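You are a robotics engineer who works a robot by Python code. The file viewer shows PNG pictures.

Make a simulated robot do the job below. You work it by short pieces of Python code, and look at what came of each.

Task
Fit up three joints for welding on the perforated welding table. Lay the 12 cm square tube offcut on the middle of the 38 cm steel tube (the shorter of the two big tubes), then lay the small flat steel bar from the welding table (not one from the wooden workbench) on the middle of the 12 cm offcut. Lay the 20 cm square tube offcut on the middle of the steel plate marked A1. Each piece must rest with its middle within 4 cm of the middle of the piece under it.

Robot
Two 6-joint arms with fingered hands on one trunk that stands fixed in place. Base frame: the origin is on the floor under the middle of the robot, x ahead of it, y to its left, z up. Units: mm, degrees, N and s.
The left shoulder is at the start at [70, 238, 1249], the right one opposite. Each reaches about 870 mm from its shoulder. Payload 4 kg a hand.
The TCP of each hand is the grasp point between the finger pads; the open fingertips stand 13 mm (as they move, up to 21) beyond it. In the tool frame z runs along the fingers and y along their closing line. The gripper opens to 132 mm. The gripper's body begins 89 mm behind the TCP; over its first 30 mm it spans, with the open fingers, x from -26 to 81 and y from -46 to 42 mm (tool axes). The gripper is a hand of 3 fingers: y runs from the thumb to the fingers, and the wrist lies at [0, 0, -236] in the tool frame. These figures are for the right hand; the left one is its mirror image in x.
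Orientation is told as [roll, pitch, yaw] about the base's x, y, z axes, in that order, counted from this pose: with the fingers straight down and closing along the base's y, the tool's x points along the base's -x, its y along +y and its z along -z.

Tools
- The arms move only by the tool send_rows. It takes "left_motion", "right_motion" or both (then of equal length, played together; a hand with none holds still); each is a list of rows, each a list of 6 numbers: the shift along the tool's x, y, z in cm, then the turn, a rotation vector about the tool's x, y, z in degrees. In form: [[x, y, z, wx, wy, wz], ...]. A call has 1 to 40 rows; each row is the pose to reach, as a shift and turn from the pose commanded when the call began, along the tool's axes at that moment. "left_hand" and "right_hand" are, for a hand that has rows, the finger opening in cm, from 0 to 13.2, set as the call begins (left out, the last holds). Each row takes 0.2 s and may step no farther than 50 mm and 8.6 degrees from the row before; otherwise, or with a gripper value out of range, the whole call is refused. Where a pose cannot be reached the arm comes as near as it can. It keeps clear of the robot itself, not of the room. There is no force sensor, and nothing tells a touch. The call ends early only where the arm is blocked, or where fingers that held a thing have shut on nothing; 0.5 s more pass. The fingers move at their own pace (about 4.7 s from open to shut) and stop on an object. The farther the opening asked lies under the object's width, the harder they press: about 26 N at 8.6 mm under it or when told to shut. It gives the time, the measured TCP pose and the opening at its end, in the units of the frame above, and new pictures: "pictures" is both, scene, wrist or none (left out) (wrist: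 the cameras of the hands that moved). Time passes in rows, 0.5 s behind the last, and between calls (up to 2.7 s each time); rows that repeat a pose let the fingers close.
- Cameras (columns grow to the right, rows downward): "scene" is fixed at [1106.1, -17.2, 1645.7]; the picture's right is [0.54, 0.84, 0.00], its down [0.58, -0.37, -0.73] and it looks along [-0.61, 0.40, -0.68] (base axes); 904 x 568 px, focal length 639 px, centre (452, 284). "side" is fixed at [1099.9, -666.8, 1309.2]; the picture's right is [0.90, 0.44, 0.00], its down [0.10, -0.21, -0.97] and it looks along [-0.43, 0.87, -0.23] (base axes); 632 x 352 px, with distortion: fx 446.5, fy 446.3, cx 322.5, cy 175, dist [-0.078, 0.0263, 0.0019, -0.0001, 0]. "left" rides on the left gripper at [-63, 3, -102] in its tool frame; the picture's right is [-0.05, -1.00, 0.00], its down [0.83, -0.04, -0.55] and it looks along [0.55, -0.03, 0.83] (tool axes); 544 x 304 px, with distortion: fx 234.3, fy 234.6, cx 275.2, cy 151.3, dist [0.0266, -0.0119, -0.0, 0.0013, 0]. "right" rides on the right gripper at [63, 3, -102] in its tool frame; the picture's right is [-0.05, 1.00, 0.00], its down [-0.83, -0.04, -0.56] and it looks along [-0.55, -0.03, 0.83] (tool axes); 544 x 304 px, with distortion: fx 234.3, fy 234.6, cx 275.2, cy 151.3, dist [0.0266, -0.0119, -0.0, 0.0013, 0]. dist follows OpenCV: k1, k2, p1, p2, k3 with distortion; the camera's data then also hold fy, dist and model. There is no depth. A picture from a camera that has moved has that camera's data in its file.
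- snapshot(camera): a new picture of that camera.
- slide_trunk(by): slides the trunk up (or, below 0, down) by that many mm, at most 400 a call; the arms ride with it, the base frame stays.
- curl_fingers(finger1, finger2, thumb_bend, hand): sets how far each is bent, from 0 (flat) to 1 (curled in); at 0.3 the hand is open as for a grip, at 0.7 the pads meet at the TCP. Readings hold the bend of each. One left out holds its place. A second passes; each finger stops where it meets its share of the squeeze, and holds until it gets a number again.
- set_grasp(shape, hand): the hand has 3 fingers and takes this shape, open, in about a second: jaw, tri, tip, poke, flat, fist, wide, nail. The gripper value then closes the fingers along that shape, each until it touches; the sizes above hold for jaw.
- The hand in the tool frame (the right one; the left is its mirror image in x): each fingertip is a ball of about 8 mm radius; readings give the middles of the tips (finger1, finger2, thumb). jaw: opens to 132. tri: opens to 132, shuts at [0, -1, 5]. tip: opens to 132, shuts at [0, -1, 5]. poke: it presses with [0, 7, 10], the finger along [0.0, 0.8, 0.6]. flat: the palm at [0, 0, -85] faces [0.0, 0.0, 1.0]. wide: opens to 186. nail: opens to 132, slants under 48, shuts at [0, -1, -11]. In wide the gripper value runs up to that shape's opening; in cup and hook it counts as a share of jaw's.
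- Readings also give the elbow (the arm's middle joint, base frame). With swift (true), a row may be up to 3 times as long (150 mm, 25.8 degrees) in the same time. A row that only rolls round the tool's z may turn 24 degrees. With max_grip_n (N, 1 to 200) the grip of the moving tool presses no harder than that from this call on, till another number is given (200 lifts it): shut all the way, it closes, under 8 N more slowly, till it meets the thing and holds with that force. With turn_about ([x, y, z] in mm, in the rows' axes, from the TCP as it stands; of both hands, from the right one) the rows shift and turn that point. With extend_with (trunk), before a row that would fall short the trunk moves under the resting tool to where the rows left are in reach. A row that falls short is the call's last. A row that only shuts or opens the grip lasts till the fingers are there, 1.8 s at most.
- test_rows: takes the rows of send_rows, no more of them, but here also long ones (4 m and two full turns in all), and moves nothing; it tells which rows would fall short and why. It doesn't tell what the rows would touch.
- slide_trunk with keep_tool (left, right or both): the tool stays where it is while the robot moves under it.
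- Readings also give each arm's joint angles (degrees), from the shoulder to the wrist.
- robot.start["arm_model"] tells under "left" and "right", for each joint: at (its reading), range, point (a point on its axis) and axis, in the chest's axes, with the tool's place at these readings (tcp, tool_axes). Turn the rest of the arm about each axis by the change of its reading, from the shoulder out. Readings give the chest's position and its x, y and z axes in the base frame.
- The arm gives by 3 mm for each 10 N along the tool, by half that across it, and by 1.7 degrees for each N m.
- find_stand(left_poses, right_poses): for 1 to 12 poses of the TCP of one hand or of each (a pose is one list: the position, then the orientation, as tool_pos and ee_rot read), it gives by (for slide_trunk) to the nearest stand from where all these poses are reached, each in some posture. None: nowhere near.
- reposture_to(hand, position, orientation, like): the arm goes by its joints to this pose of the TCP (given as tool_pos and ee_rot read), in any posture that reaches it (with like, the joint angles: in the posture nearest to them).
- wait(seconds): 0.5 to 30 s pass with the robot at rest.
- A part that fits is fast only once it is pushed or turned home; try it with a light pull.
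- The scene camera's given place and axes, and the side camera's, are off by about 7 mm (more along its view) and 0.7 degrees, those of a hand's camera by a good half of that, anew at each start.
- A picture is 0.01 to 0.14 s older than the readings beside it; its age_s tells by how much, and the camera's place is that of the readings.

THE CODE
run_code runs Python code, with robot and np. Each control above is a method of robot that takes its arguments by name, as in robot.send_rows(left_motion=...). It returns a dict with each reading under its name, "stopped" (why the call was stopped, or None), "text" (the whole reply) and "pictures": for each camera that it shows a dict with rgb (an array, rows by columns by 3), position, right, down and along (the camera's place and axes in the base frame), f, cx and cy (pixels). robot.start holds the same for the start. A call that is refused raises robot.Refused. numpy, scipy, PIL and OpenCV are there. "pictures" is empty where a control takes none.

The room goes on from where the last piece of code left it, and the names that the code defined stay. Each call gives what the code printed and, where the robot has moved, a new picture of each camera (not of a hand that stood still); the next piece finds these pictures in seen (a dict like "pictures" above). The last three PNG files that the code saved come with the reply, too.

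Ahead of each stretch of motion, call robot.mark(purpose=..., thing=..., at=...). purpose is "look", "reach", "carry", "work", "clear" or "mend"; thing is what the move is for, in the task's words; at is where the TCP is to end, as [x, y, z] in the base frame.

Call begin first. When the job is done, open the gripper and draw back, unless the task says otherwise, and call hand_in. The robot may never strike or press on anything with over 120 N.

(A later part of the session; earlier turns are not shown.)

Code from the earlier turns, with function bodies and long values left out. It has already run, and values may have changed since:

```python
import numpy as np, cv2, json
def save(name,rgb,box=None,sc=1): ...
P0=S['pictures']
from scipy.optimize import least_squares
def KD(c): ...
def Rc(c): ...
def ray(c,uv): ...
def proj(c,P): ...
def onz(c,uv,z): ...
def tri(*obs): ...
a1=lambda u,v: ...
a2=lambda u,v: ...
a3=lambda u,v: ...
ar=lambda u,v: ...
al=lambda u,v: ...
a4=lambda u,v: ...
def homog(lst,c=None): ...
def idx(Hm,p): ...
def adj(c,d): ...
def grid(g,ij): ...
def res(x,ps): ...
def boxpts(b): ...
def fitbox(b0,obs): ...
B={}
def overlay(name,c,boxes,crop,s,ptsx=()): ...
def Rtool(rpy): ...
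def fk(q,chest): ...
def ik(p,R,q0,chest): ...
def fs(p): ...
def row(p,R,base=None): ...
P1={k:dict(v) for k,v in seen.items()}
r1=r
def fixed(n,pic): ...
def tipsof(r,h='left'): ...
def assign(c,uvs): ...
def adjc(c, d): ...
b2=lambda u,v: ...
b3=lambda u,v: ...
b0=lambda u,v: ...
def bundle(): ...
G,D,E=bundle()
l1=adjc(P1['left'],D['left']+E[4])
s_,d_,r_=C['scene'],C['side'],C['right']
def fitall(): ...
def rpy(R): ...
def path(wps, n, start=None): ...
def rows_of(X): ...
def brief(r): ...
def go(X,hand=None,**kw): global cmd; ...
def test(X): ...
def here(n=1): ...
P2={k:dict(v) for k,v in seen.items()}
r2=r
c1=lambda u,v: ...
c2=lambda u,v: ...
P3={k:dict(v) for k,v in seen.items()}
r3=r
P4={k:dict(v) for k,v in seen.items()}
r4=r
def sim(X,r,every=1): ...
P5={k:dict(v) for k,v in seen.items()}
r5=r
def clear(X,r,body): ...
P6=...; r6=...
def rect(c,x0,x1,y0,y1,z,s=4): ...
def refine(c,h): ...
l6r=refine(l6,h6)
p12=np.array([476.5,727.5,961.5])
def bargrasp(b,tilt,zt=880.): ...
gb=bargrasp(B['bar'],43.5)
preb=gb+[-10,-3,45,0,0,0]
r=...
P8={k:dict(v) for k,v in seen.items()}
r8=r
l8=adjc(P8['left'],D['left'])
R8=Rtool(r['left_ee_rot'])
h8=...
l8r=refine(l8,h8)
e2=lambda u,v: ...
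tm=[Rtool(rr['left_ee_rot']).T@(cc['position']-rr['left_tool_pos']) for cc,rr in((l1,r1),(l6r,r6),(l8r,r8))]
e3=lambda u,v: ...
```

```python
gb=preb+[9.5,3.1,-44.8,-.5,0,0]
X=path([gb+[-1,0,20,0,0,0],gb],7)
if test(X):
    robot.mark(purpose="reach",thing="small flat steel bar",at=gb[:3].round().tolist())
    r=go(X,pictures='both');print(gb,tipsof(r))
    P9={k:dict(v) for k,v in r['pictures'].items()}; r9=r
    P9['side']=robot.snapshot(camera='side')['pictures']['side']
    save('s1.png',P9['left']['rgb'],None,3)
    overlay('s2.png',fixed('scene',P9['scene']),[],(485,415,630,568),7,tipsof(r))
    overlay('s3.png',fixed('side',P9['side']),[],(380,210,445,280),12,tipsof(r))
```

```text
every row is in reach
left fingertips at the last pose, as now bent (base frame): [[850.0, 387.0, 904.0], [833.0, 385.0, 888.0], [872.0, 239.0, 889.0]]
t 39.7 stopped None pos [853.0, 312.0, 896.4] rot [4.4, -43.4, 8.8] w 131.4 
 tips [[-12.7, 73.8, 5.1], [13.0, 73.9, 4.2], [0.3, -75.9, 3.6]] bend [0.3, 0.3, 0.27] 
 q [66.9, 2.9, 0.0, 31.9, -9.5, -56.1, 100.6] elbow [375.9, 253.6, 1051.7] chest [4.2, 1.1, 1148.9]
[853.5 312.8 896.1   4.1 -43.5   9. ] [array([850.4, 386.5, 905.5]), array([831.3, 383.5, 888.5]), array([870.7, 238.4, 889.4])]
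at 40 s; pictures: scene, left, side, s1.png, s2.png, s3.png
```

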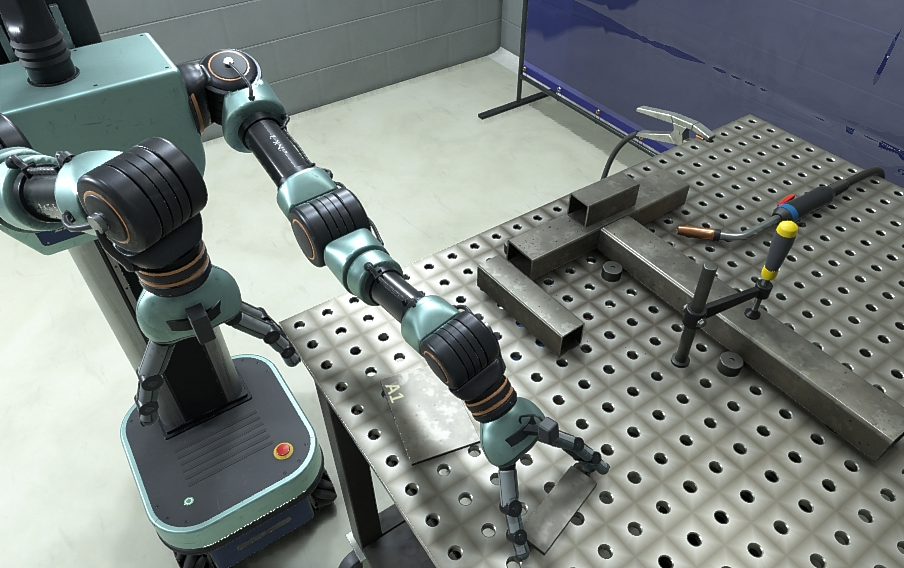

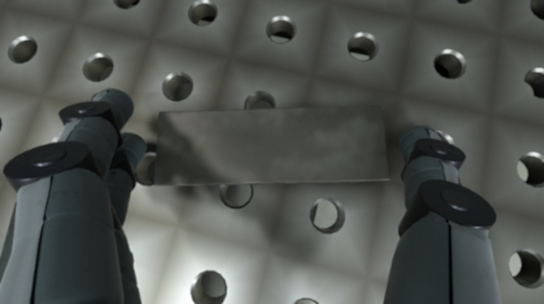

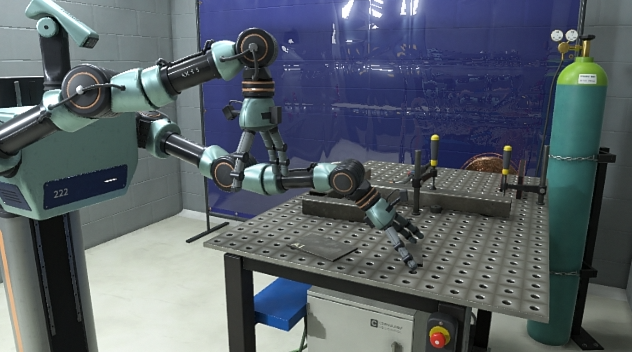

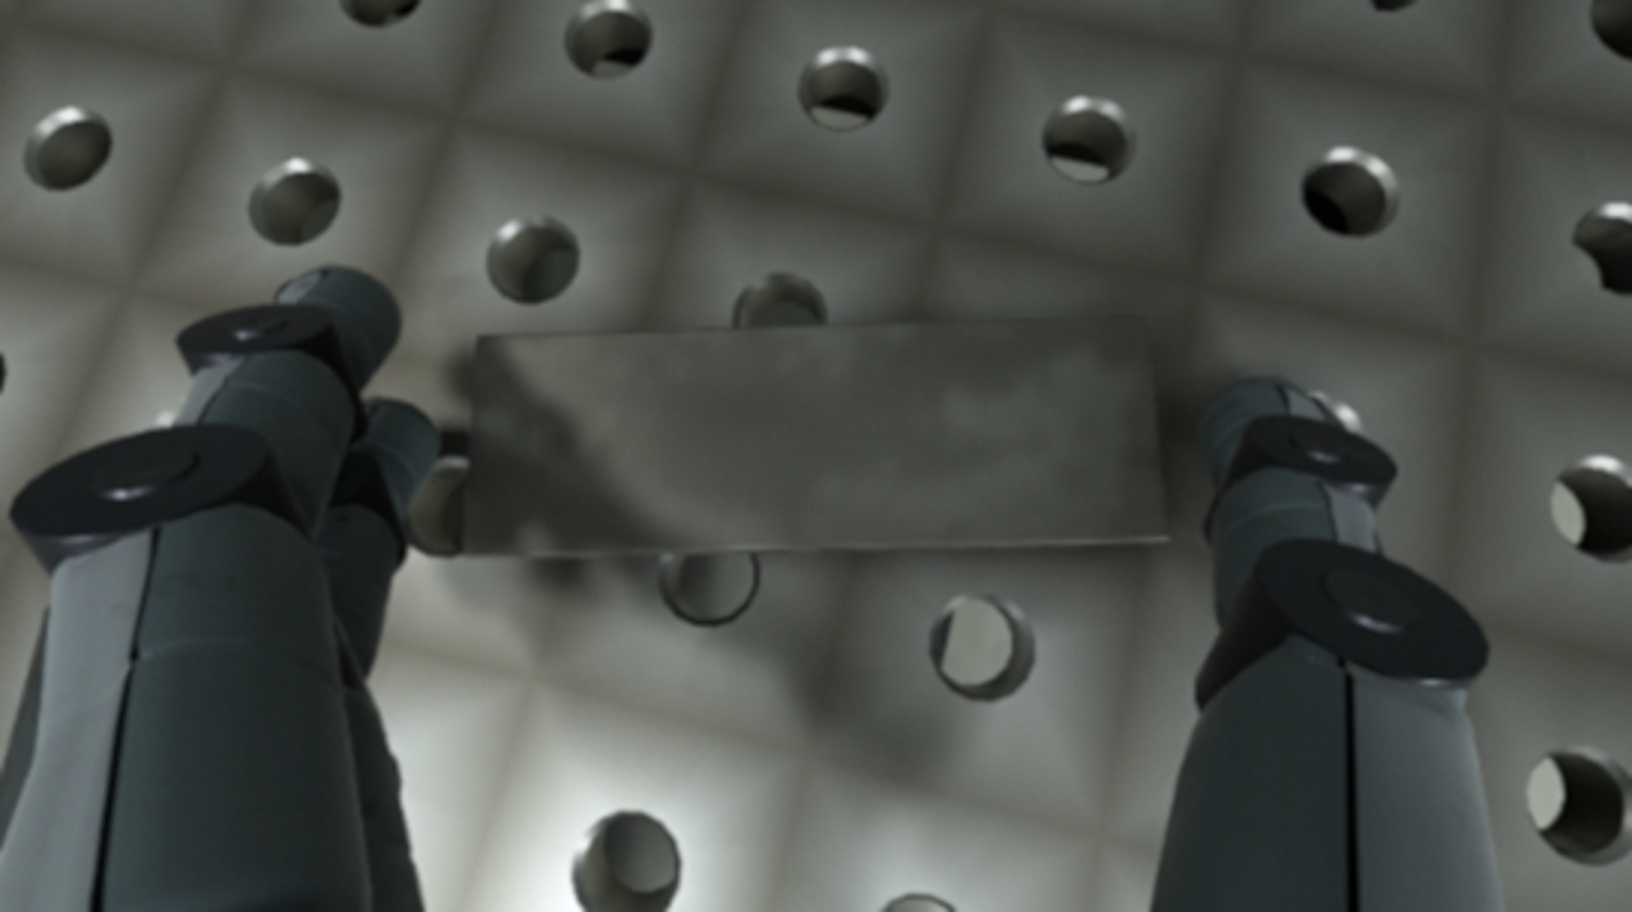

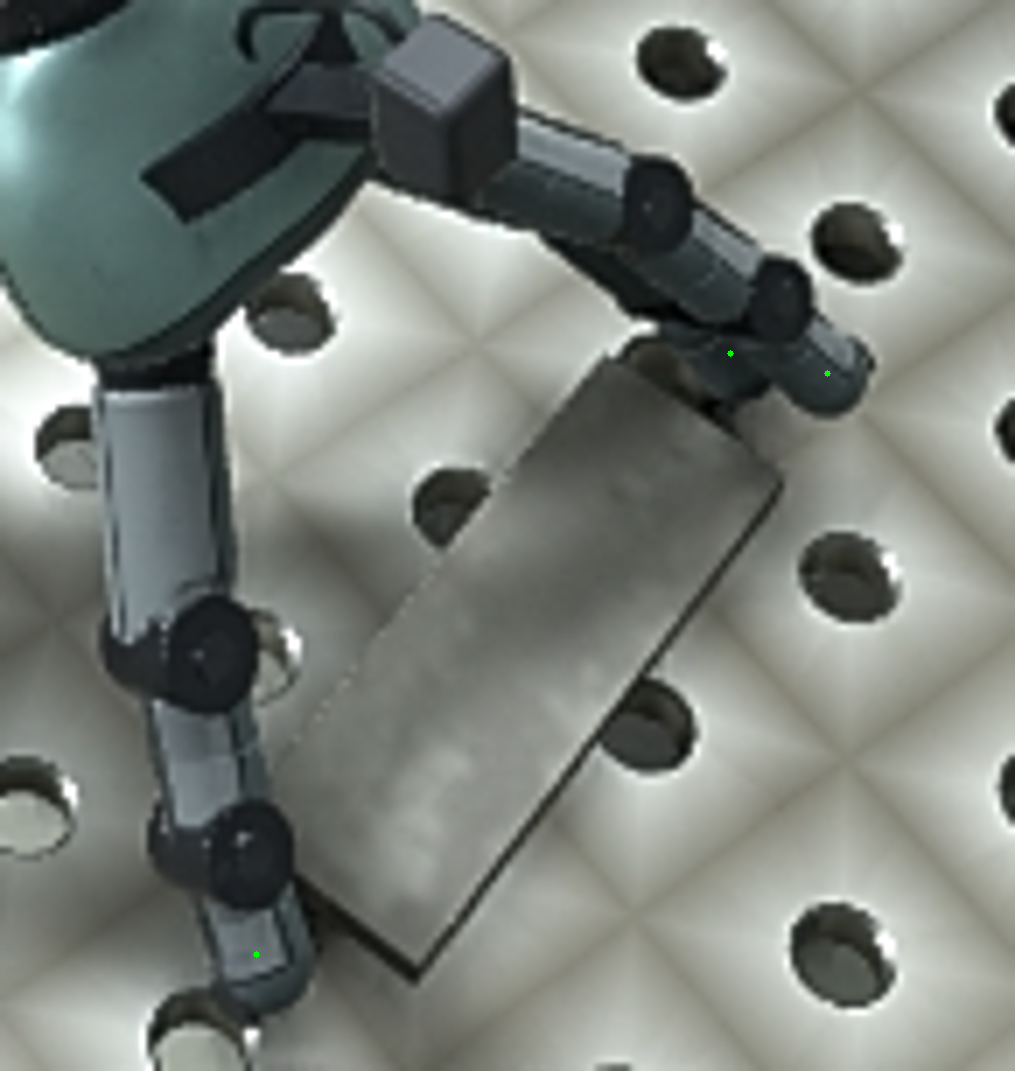

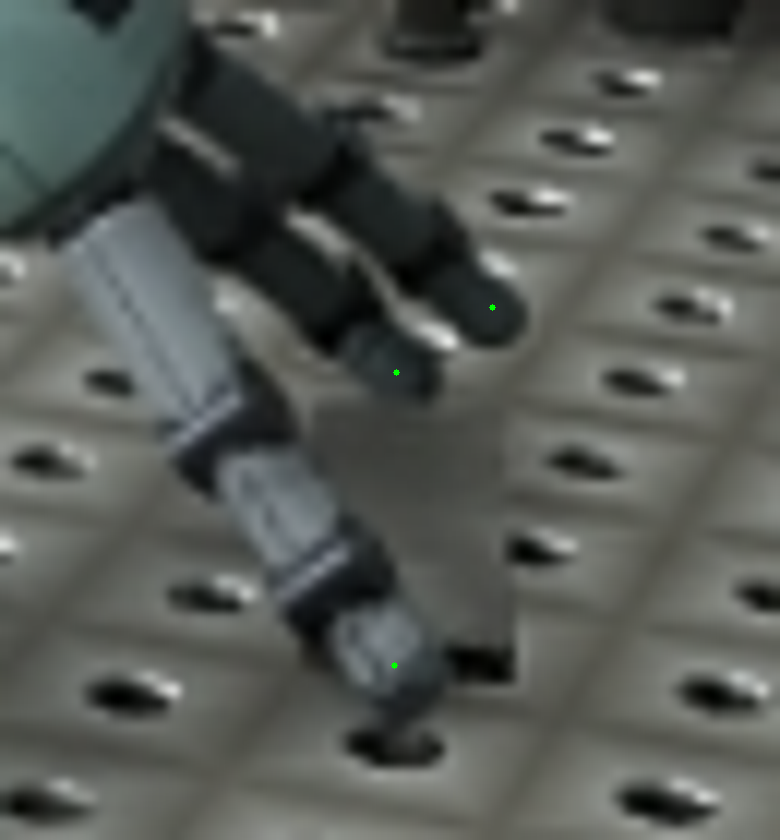

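```python
gb2=gb+[0,0,-1.3,0,0,0]
r=go(np.array([gb2]*4),hand=11.0,max_grip_n=12,pictures='wrist');print(tipsof(r))
r10=r;P10=r['pictures']
save('s1.png',r['pictures']['left']['rgb'],None,3)
save('s3.png',robot.snapshot(camera='side')['pictures']['side']['rgb'],(380,210,445,280),12)
```

```text
t 40.6 stopped None pos [853.8, 307.9, 897.2] rot [4.5, -43.5, 8.4] w 128.5 
 tips [[-12.1, 61.8, 9.4], [11.4, 68.3, 6.2], [-0.1, -70.7, 5.9]] bend [0.37, 0.33, 0.31] 
 q [66.8, 2.8, 0.0, 31.9, -9.3, -56.0, 100.3] elbow [377.0, 253.8, 1051.3] chest [4.3, 0.4, 1149.6]
[array([856.5, 371.3, 902.2]), array([836.2, 374.6, 888.8]), array([871.9, 239.8, 889. ])]
at 41 s; pictures: scene, left, side, s1.png, s3.png
```

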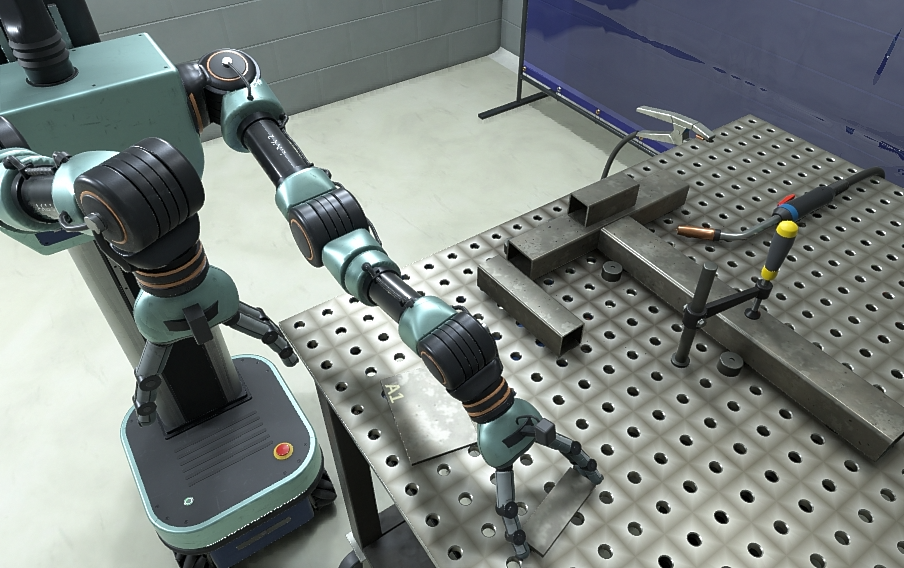

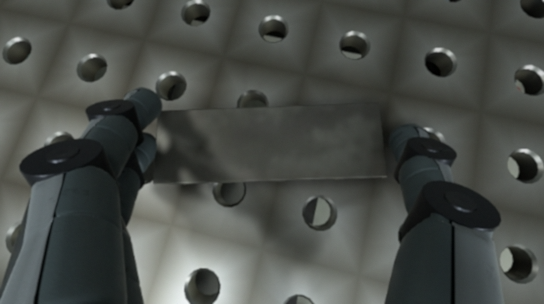

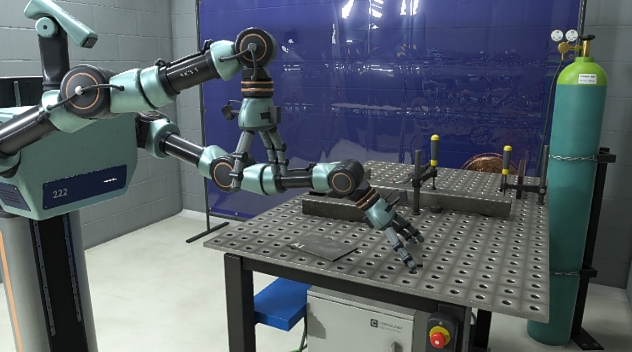

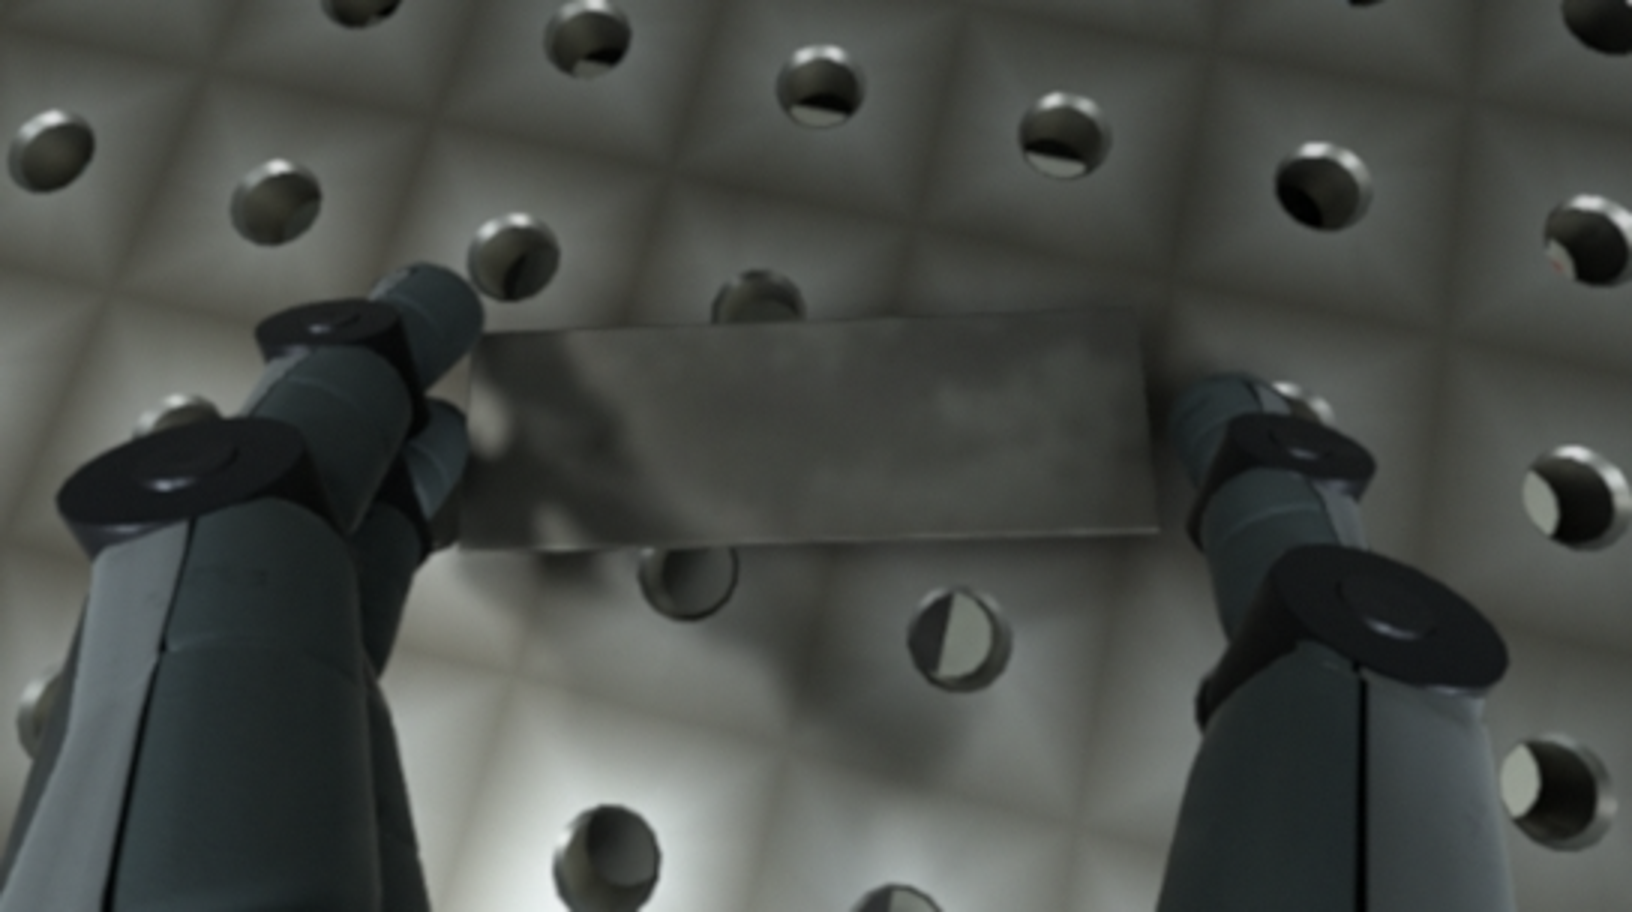

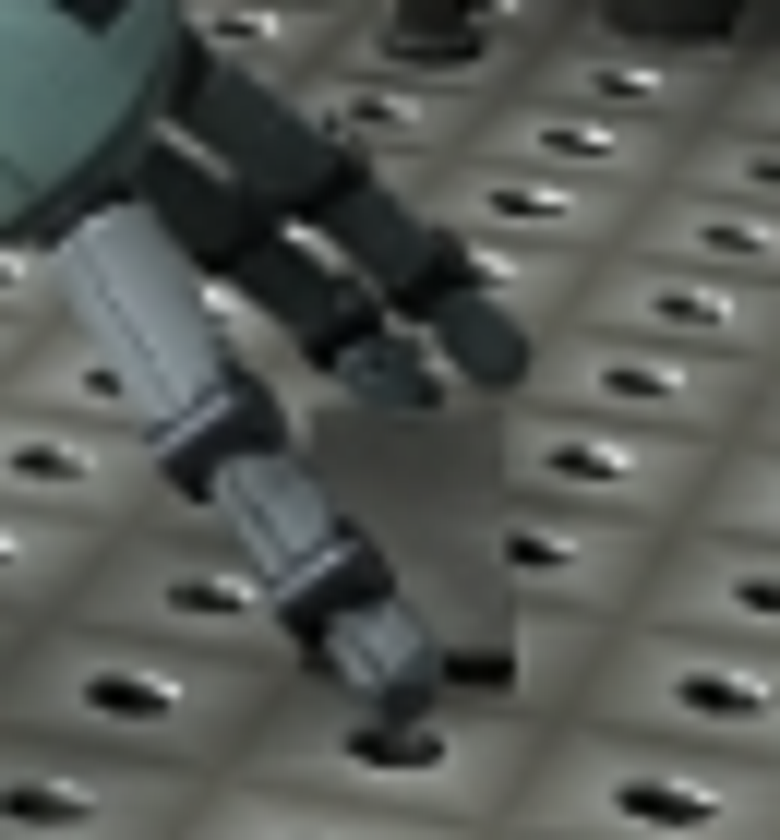

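```python
gb3=gb2+[0,-1.5,2.6,0,0,0]
r=go(np.array([gb2+(gb3-gb2)*t for t in(.4,.8,1)]),hand=10.6,pictures='wrist');print(gb3,tipsof(r))
r11=r;P11=r['pictures']
save('s1.png',r['pictures']['left']['rgb'],None,3)
save('s3.png',robot.snapshot(camera='side')['pictures']['side']['rgb'],(380,210,445,280),12)
```

```text
t 41.4 stopped None pos [853.7, 308.0, 897.6] rot [4.5, -43.4, 8.3] w 128.7 
 tips [[-12.1, 61.8, 9.4], [11.9, 67.2, 7.0], [0.1, -70.2, 6.7]] bend [0.37, 0.34, 0.31] 
 q [66.9, 2.7, 0.0, 31.9, -9.4, -56.2, 100.3] elbow [377.3, 253.0, 1051.6] chest [4.6, 0.8, 1149.5]
[853.5 311.3 897.4   4.1 -43.5   9. ] [array([856.5, 371.4, 902.6]), array([836.6, 373.8, 888.2]), array([871.9, 240.5, 888.7])]
at 41 s; pictures: scene, side, s1.png, s3.png
```

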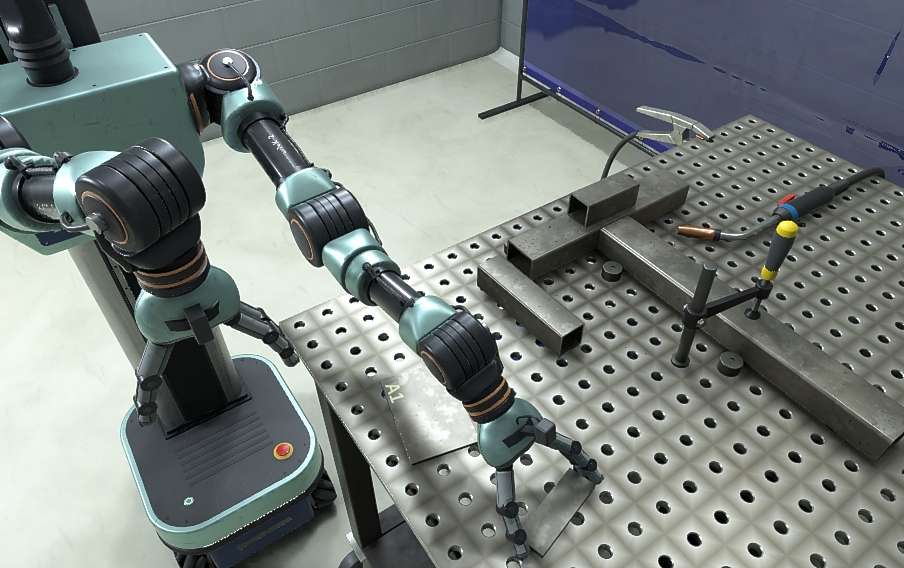

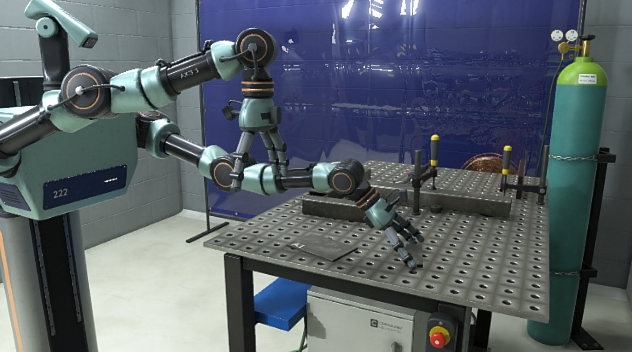

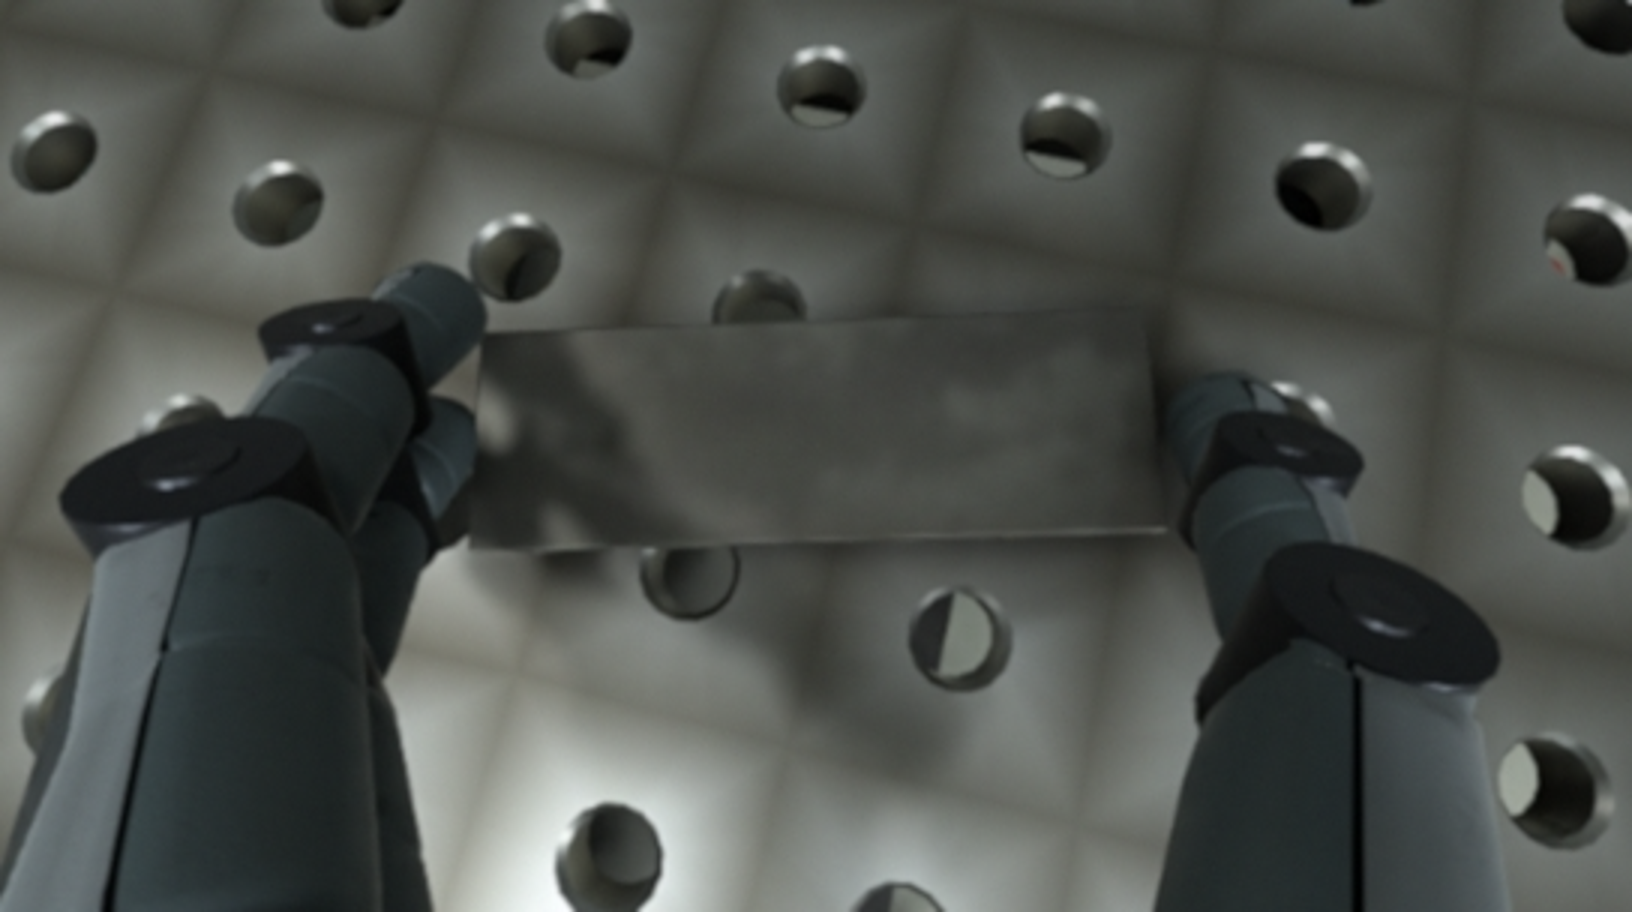

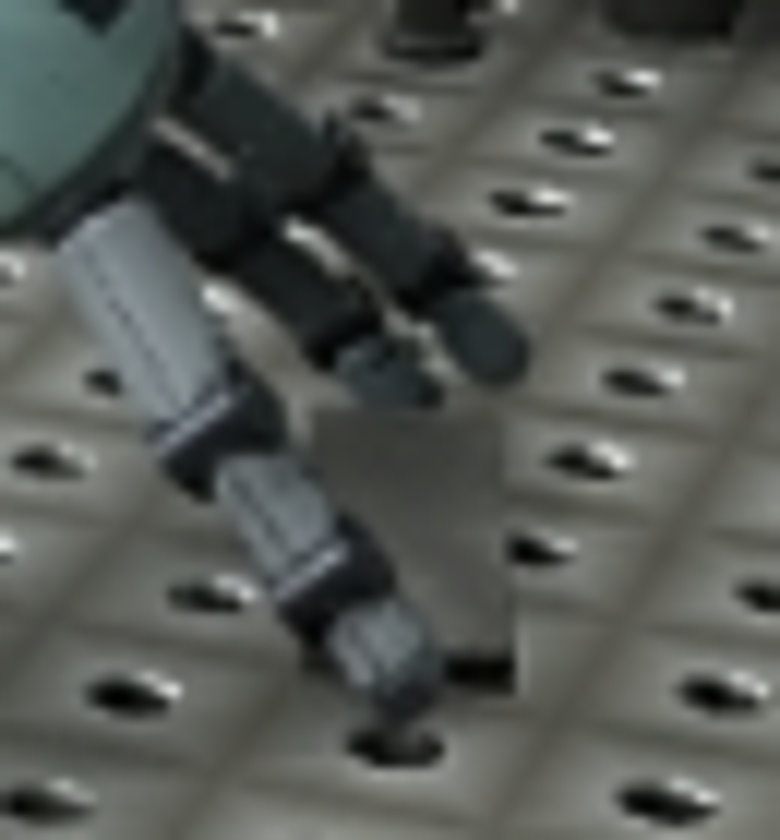

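```python
robot.mark(purpose="carry",thing="small flat steel bar",at=[478,734,1001])
X=np.array([gb3+[-dz*.1,0,dz,0,0,0] for dz in(1,2,3.2,4.8,7,10.5,15,19,21)])
r=go(X,pictures='wrist');print(X[-1],tipsof(r))
r12=r;P12=r['pictures']
save('s1.png',r['pictures']['left']['rgb'],None,3)
save('s3.png',robot.snapshot(camera='side')['pictures']['side']['rgb'],(380,210,445,280),12)
```

```text
t 43.4 stopped stopped in row 9 (left hand): the held thing left the tool; the commanded pose is now the measured one pos [852.5, 311.7, 916.6] rot [4.3, -43.5, 8.8] w 100.5 
 tips [[-11.8, 59.7, 6.1], [11.4, 59.4, 7.1], [-0.4, -61.1, 4.9]] bend [0.39, 0.38, 0.44] 
 q [66.6, 3.0, 0.0, 36.0, -8.8, -59.9, 99.7] elbow [376.2, 252.6, 1049.8] chest [5.3, 0.4, 1149.1]
clock: 43.4
left_tool_pos: [852.5, 311.7, 916.6]
left_ee_rot: [4.3, -43.5, 8.8]
left_gripper_width: 100.5
left_shape: jaw
left_bend: [0.39, 0.38, 0.44]
left_fingertips: [[-11.8, 59.7, 6.1], [11.4, 59.4, 7.1], [-0.4, -61.1, 4.9]]
left_joint angles: [66.6, 3.0, 0.0, 36.0, -8.8, -59.9, 99.7]
left_elbow: [376.2, 252.6, 1049.8]
right_tool_pos: [621.6, 18.2, 1111.8]
right_ee_rot: [-0.1, 0.2, 0.1]
right_gripper_width: 131.7
right_shape: jaw
right_bend: [0.3, 0.3, 0.3]
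right_fingertips: [[12.5, 73.9, 5.4], [-11.9, 74.0, 4.6], [0.3, -75.0, 4.0]]
right_joint angles: [109.0, -23.6, 0.0, 2.2, 7.9, -109.5, -64.8]
right_elbow: [337.9, -107.3, 1273.8]
left joints allow a turn about the tool's z of: [270.0, -70.0]
trunk travel left (down, up): [-595.0, 345.0]
chest position: [5.3, 0.4, 1149.1]
chest axes: [[1.0, -0.0001, -0.0038], [0.0001, 1.0, -0.0009], [0.0038, 0.0009, 1.0]]
stopped in row 9 (left hand): the held thing left the tool; the commanded pose is now the measured one
[851.4 311.3 918.4   4.1 -43.5   9. ] [array([852.9, 372.5, 923.6]), array([837. , 369.8, 906.8]), array([868.5, 252.9, 910. ])]
at 43 s; pictures: scene, left, side, s1.png, s3.png
```

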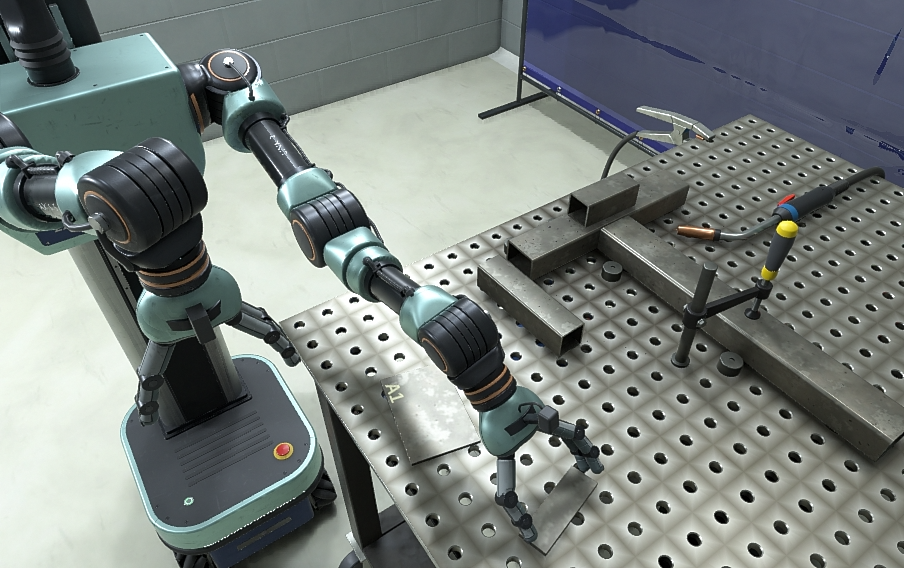

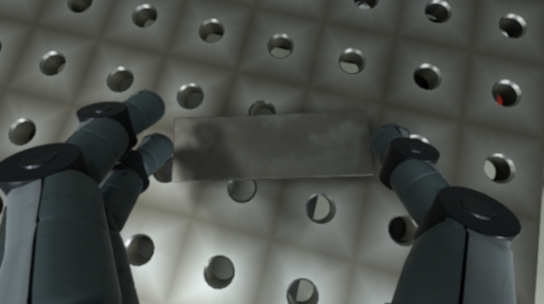

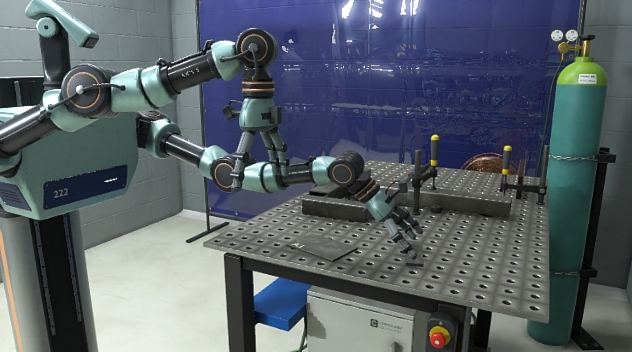

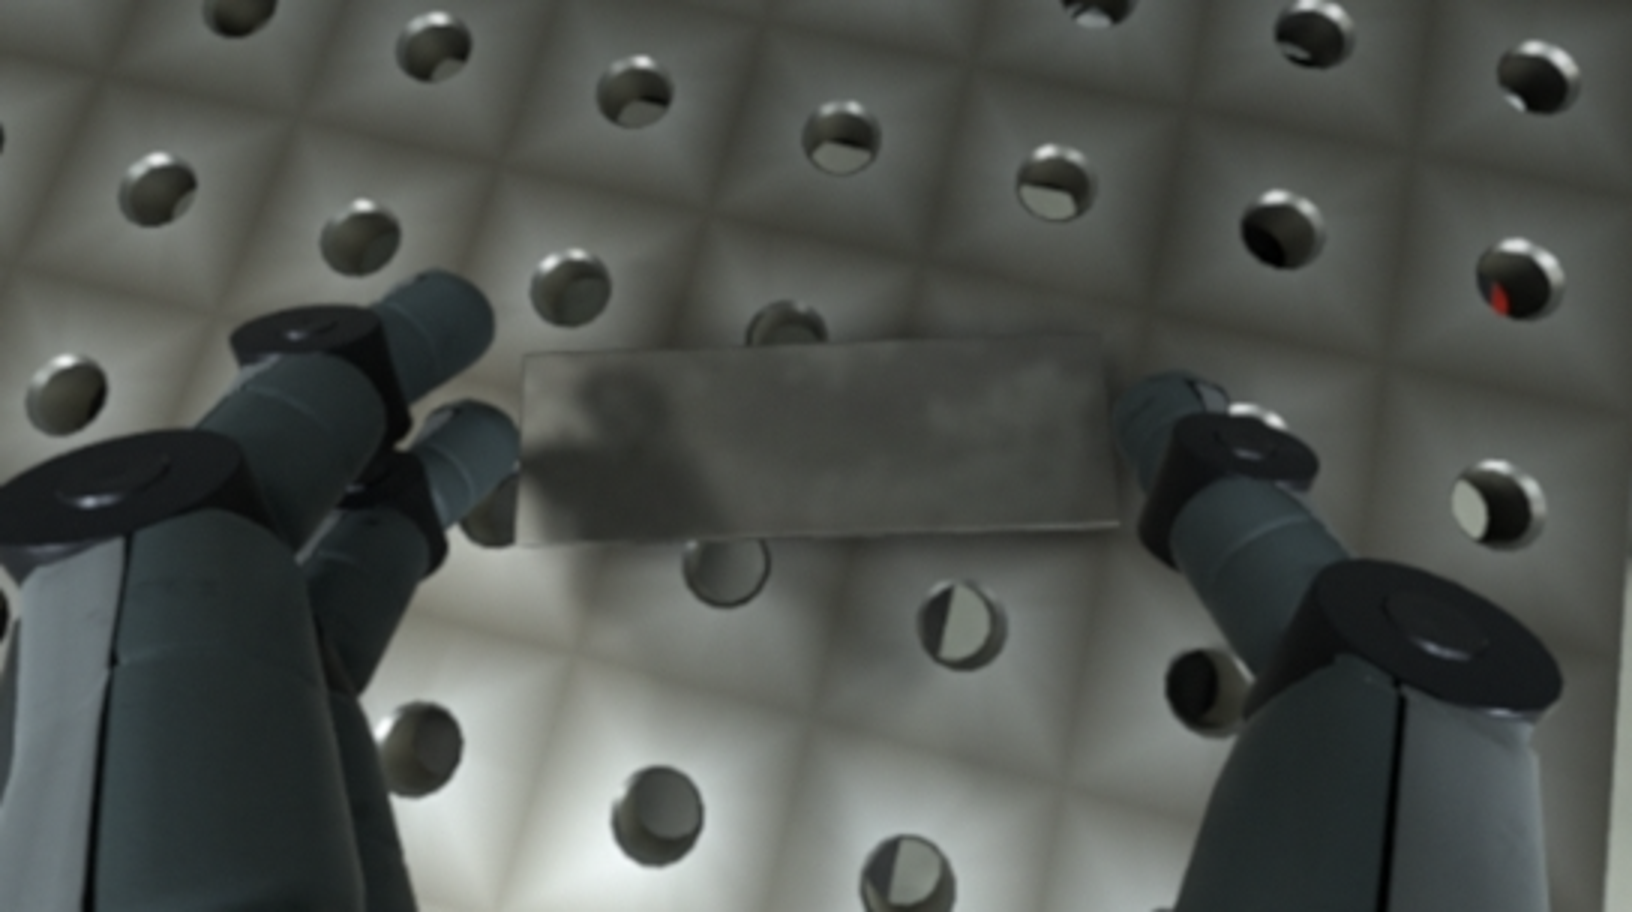

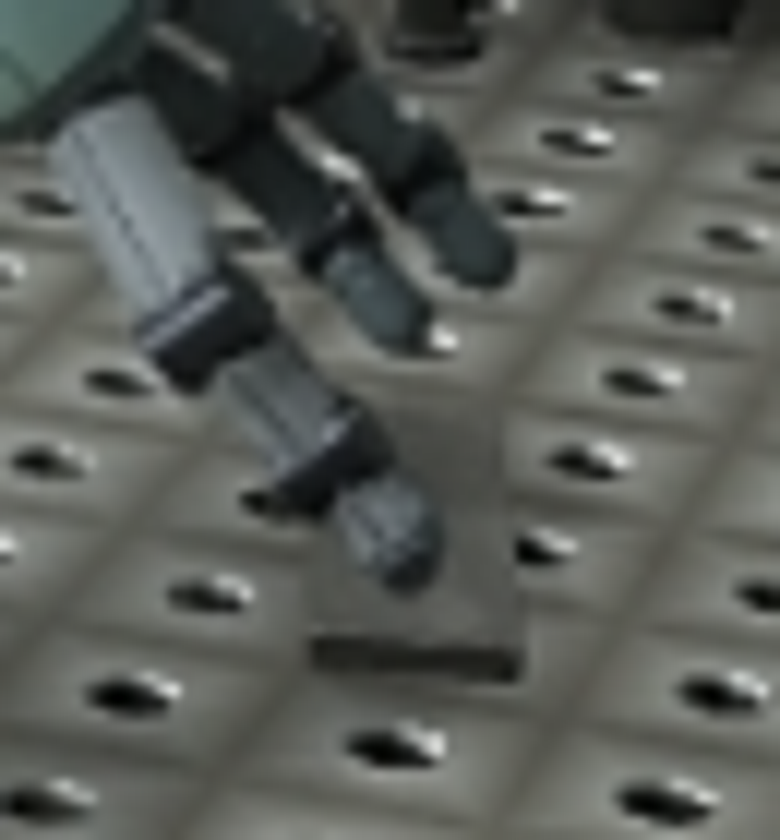

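```python
cmd=[np.array(r['left_tool_pos'],float),Rtool(r['left_ee_rot'])]
l12=adjc(P12['left'],D['left'])
l12=refine(l12,assign(l12,[al(*p) for p in [(434,47),(635,91),(842,137),(1057,183),(1283,230),(1520,279),(1314,34),(1539,80),(158,189),(360,237),(570,287),(67,394),(962,625),(1498,504),(658,815),(908,889)]]))
cs=np.array([onz(l12,al(*p),886.3) for p in[(526,354),(1103,333),(1120,526),(516,547)]]);bc=cs.mean(0);dd=cs[0]+cs[3]-cs[1]-cs[2];ba=np.degrees(np.arctan2(dd[1],dd[0]));print(cs,bc,ba)
def twotip(c,ang,tilt,z,f2=np.array([12,43.,5.]),th=np.array([0,-44.,4.])):
    ub=np.array([np.cos(np.radians(ang)),np.sin(np.radians(ang)),0])
    def f(x):
        d=Rtool([x[0],-tilt,x[1]])@(f2-th);return [d[2]+.5,np.cross(ub,d)[2]]
    x=least_squares(f,[0,ang-90]).x;o=[x[0],-tilt,x[1]]
    return np.r_[np.array([c[0],c[1],z])-Rtool(o)@(f2+th)/2,o]
c0=bc[:2]-[2,.5]
t0_=twotip(c0,ba,43.5,897.5);print(t0_)
X=path([t0_+[0,0,8,0,0,0],t0_],7)
if test(X):
    robot.mark(purpose="mend",thing="small flat steel bar",at=t0_[:3].round().tolist())
    r=go(X,hand=7.0,max_grip_n=200);print(tipsof(r))
```

```text
cam corr [-1.1  0.5 -0.3  0.2  0.  -0.2] 8.592766411741879
[[855.6 376.  886.3]
 [888.7 260.1 886.3]
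 [850.1 249.8 886.3]
 [817.  365.2 886.3]] [852.8 312.8 886.3] 105.97545594726228
[852.1 312.3 904.9   7.7 -43.5   5.4]
every row is in reach
left fingertips at the last pose, as now bent (base frame): [[852.0, 373.0, 914.0], [835.0, 371.0, 897.0], [865.0, 253.0, 895.0]]
t 45.1 stopped None pos [850.9, 314.0, 906.4] rot [7.2, -43.4, 5.8] w 70.0 
 tips [[-12.0, 42.9, 4.7], [11.3, 43.5, 5.3], [0.2, -44.6, 3.6]] bend [0.49, 0.49, 0.49] 
 q [66.2, 2.7, 0.0, 34.8, -10.2, -58.3, 98.6] elbow [373.2, 254.3, 1049.8] chest [5.2, 0.2, 1149.2]
[array([854.7, 357.8, 915.2]), array([838.2, 356.8, 898.8]), array([861.4, 271. , 899.6])]
at 45 s; pictures: scene, left, side
```

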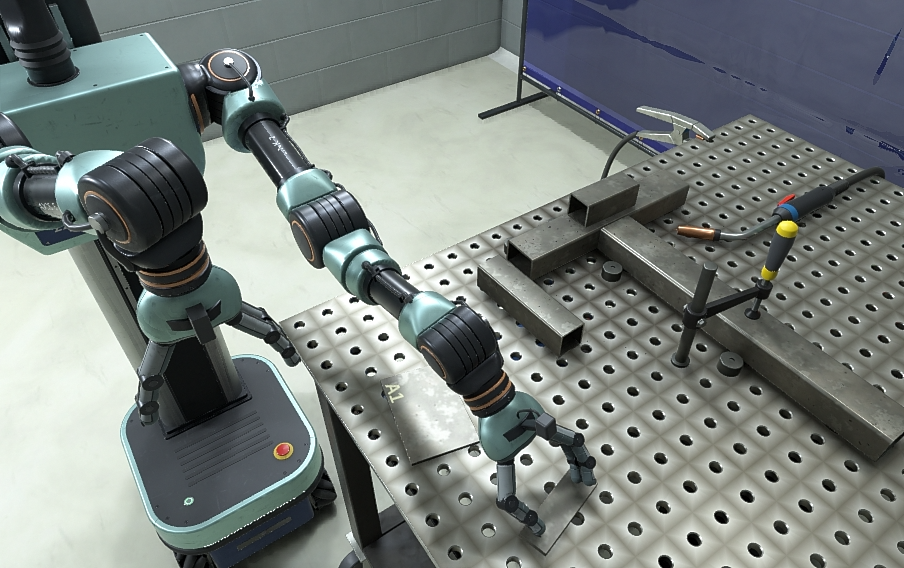

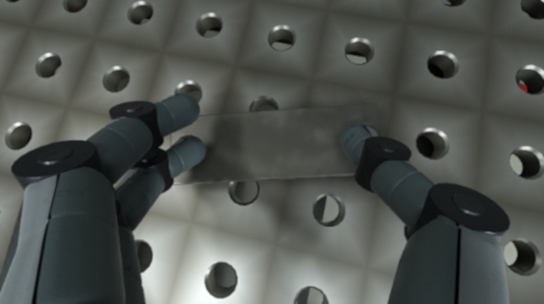

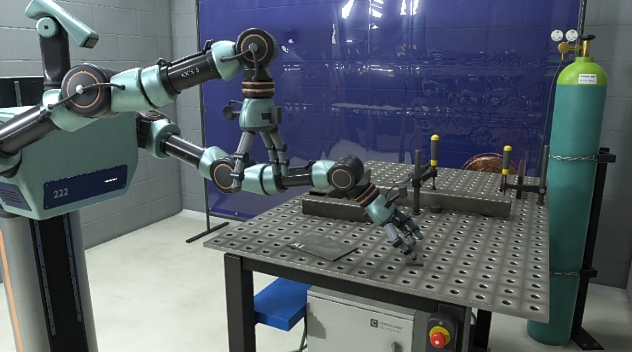

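```python
from scipy.optimize import brentq
cmd=[np.array(r['left_tool_pos'],float),Rtool(r['left_ee_rot'])]
A_,B_,C_=np.array([850.5,313.5]),np.array([785,365.]),np.array([700,380.])
bez=lambda s:(1-s)**2*A_+2*s*(1-s)*B_+s*s*C_
SH=np.array([71.7,236.8,1149.7])
def wd(x): return np.linalg.norm(x[:3]-236*Rtool(x[3:])[:,2]-SH)
d0=wd(twotip(A_,ba,43.5,892.5));print(d0)
def dragpose(s,z=892.5):
    want=d0+(616-d0)*s
    t=brentq(lambda t:wd(twotip(bez(s),ba,t,z))-want,0,50);return twotip(bez(s),ba,t,z)
x0=dragpose(0);h=here()[0]
ease=lambda n:(1-np.cos(np.pi*np.arange(1,n+1)/n))/2
X=np.array([h+(x0-h)*t for t in(.4,.8,1)]+[dragpose(s*.25) for s in ease(7)])
Xall=np.array([dragpose(s) for s in np.linspace(0,1,11)]);sim(Xall,r)
if test(X):
    robot.mark(purpose="work",thing="small flat steel bar",at=Xall[-1,:3].round().tolist())
    r=go(X);print(X[-1],tipsof(r))
```

```text
628.6361305501599
[852. 314. 900.   8. -44.   5.] [ 65.   3.  35. -10. -58.  98.] 0.0 elb [ 379.  253. 1042.] wr [ 694.  267. 1070.] post 311.0
[839. 324. 900.   7. -39.   6.] [ 66.   4.  36.  -8. -63.  96.] 0.0 elb [ 379.  260. 1045.] wr [ 694.  280. 1081.] post 298.0
[826. 333. 900.   6. -36.   7.] [ 66.   6.  37.  -5. -68.  95.] 0.0 elb [ 379.  267. 1047.] wr [ 692.  293. 1091.] post 286.0
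[812. 342. 900.   5. -32.   7.] [ 67.   7.  38.  -3. -73.  93.] 0.0 elb [ 379.  274. 1049.] wr [ 691.  305. 1099.] post 275.0
[798. 349. 899.   5. -29.   7.] [ 67.   8.  39.  -2. -77.  92.] 0.0 elb [ 379.  280. 1050.] wr [ 689.  317. 1106.] post 266.0
[784. 357. 899.   4. -25.   7.] [ 67.   9.  40.  -0. -81.  91.] 0.0 elb [ 378.  286. 1051.] wr [ 686.  327. 1112.] post 258.0
[769. 363. 899.   3. -22.   8.] [ 67.  10.  40.   1. -86.  90.] 0.0 elb [ 377.  292. 1051.] wr [ 684.  337. 1118.] post 251.0
[753. 369. 899.   3. -18.   8.] [ 67.  11.  41.   2. -90.  89.] 0.0 elb [ 376.  297. 1051.] wr [ 681.  346. 1123.] post 246.0
[738. 373. 898.   2. -15.   8.] [ 67.  12.  42.   3. -94.  88.] 0.0 elb [ 375.  302. 1051.] wr [ 678.  355. 1126.] post 243.0
[722. 378. 898.   2. -12.   8.] [ 66.  13.  43.   4. -98.  88.] 0.0 elb [ 374.  307. 1050.] wr [ 676.  363. 1129.] post 242.0
[705. 381. 898.   1.  -8.   8.] [  66.   14.   44.    5. -102.   87.] 0.0 elb [ 372.  312. 1050.] wr [ 673.  370. 1132.] post 243.0
every row is in reach
left fingertips at the last pose, as now bent (base frame): [[824.0, 379.0, 904.0], [804.0, 377.0, 890.0], [828.0, 293.0, 890.0]]
t 47.4 stopped None pos [819.8, 335.8, 897.6] rot [5.9, -34.2, 6.7] w 69.5 
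 tips [[-12.0, 42.9, 4.7], [11.3, 43.5, 5.3], [0.2, -44.6, 3.6]] bend [0.49, 0.49, 0.49] 
 q [66.4, 5.6, 0.0, 37.3, -5.2, -69.7, 94.3] elbow [373.9, 268.0, 1051.8] chest [5.0, 0.1, 1149.1]
[819.  337.3 899.6   5.6 -33.9   6.7] [array([824.8, 379.8, 904.1]), array([805.9, 378.3, 890.6]), array([829.3, 292.6, 890.7])]
at 47 s; pictures: scene, left, side
```

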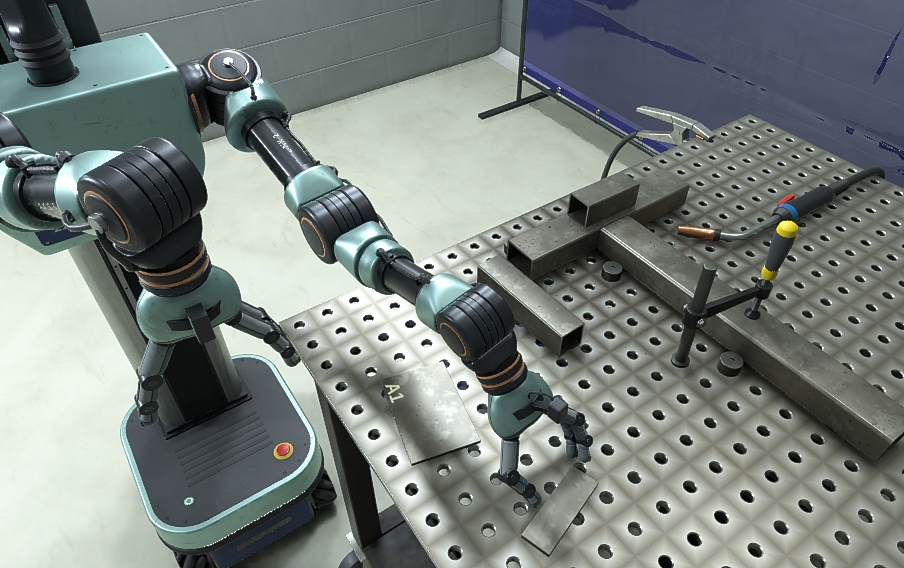

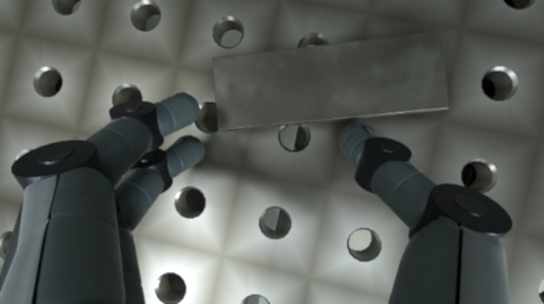

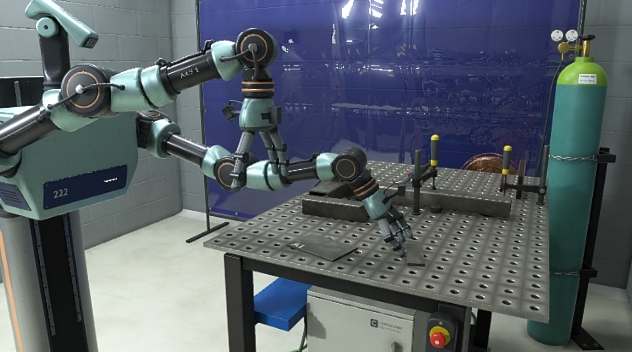

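```python
P13={k:dict(v) for k,v in seen.items()}; r13=r
# undo the last re-sync: the readings show that the earlier one was right
Rs=Rtool([7.2,-43.4,5.8]);ps_=np.array([850.9,314.0,906.4]);Ro=Rtool(t0_[3:])
cmd=[t0_[:3]+Ro@Rs.T@(cmd[0]-ps_),Ro@Rs.T@cmd[1]];print('cmd',here()[0],'reading',r['left_tool_pos'],r['left_ee_rot'])
l13=adjc(P13['left'],D['left'])
overlay('s1.png',l13,[[bc[0],bc[1],ba,120,40,6.5]],(0,0,544,304),3,list(grid(G,[(i,j) for i in range(6,13) for j in range(0,8)]))+tipsof(r))
overlay('s2.png',fixed('scene',P13['scene']),[],(485,415,630,568),7,tipsof(r))
overlay('s3.png',fixed('side',P13['side']),[],(375,205,440,275),12,tipsof(r))
```

```text
cmd [820.2 335.7 898.2   6.  -34.    6.5] reading [819.8, 335.8, 897.6] [5.9, -34.2, 6.7]
at 47 s; pictures: s1.png, s2.png, s3.png
```

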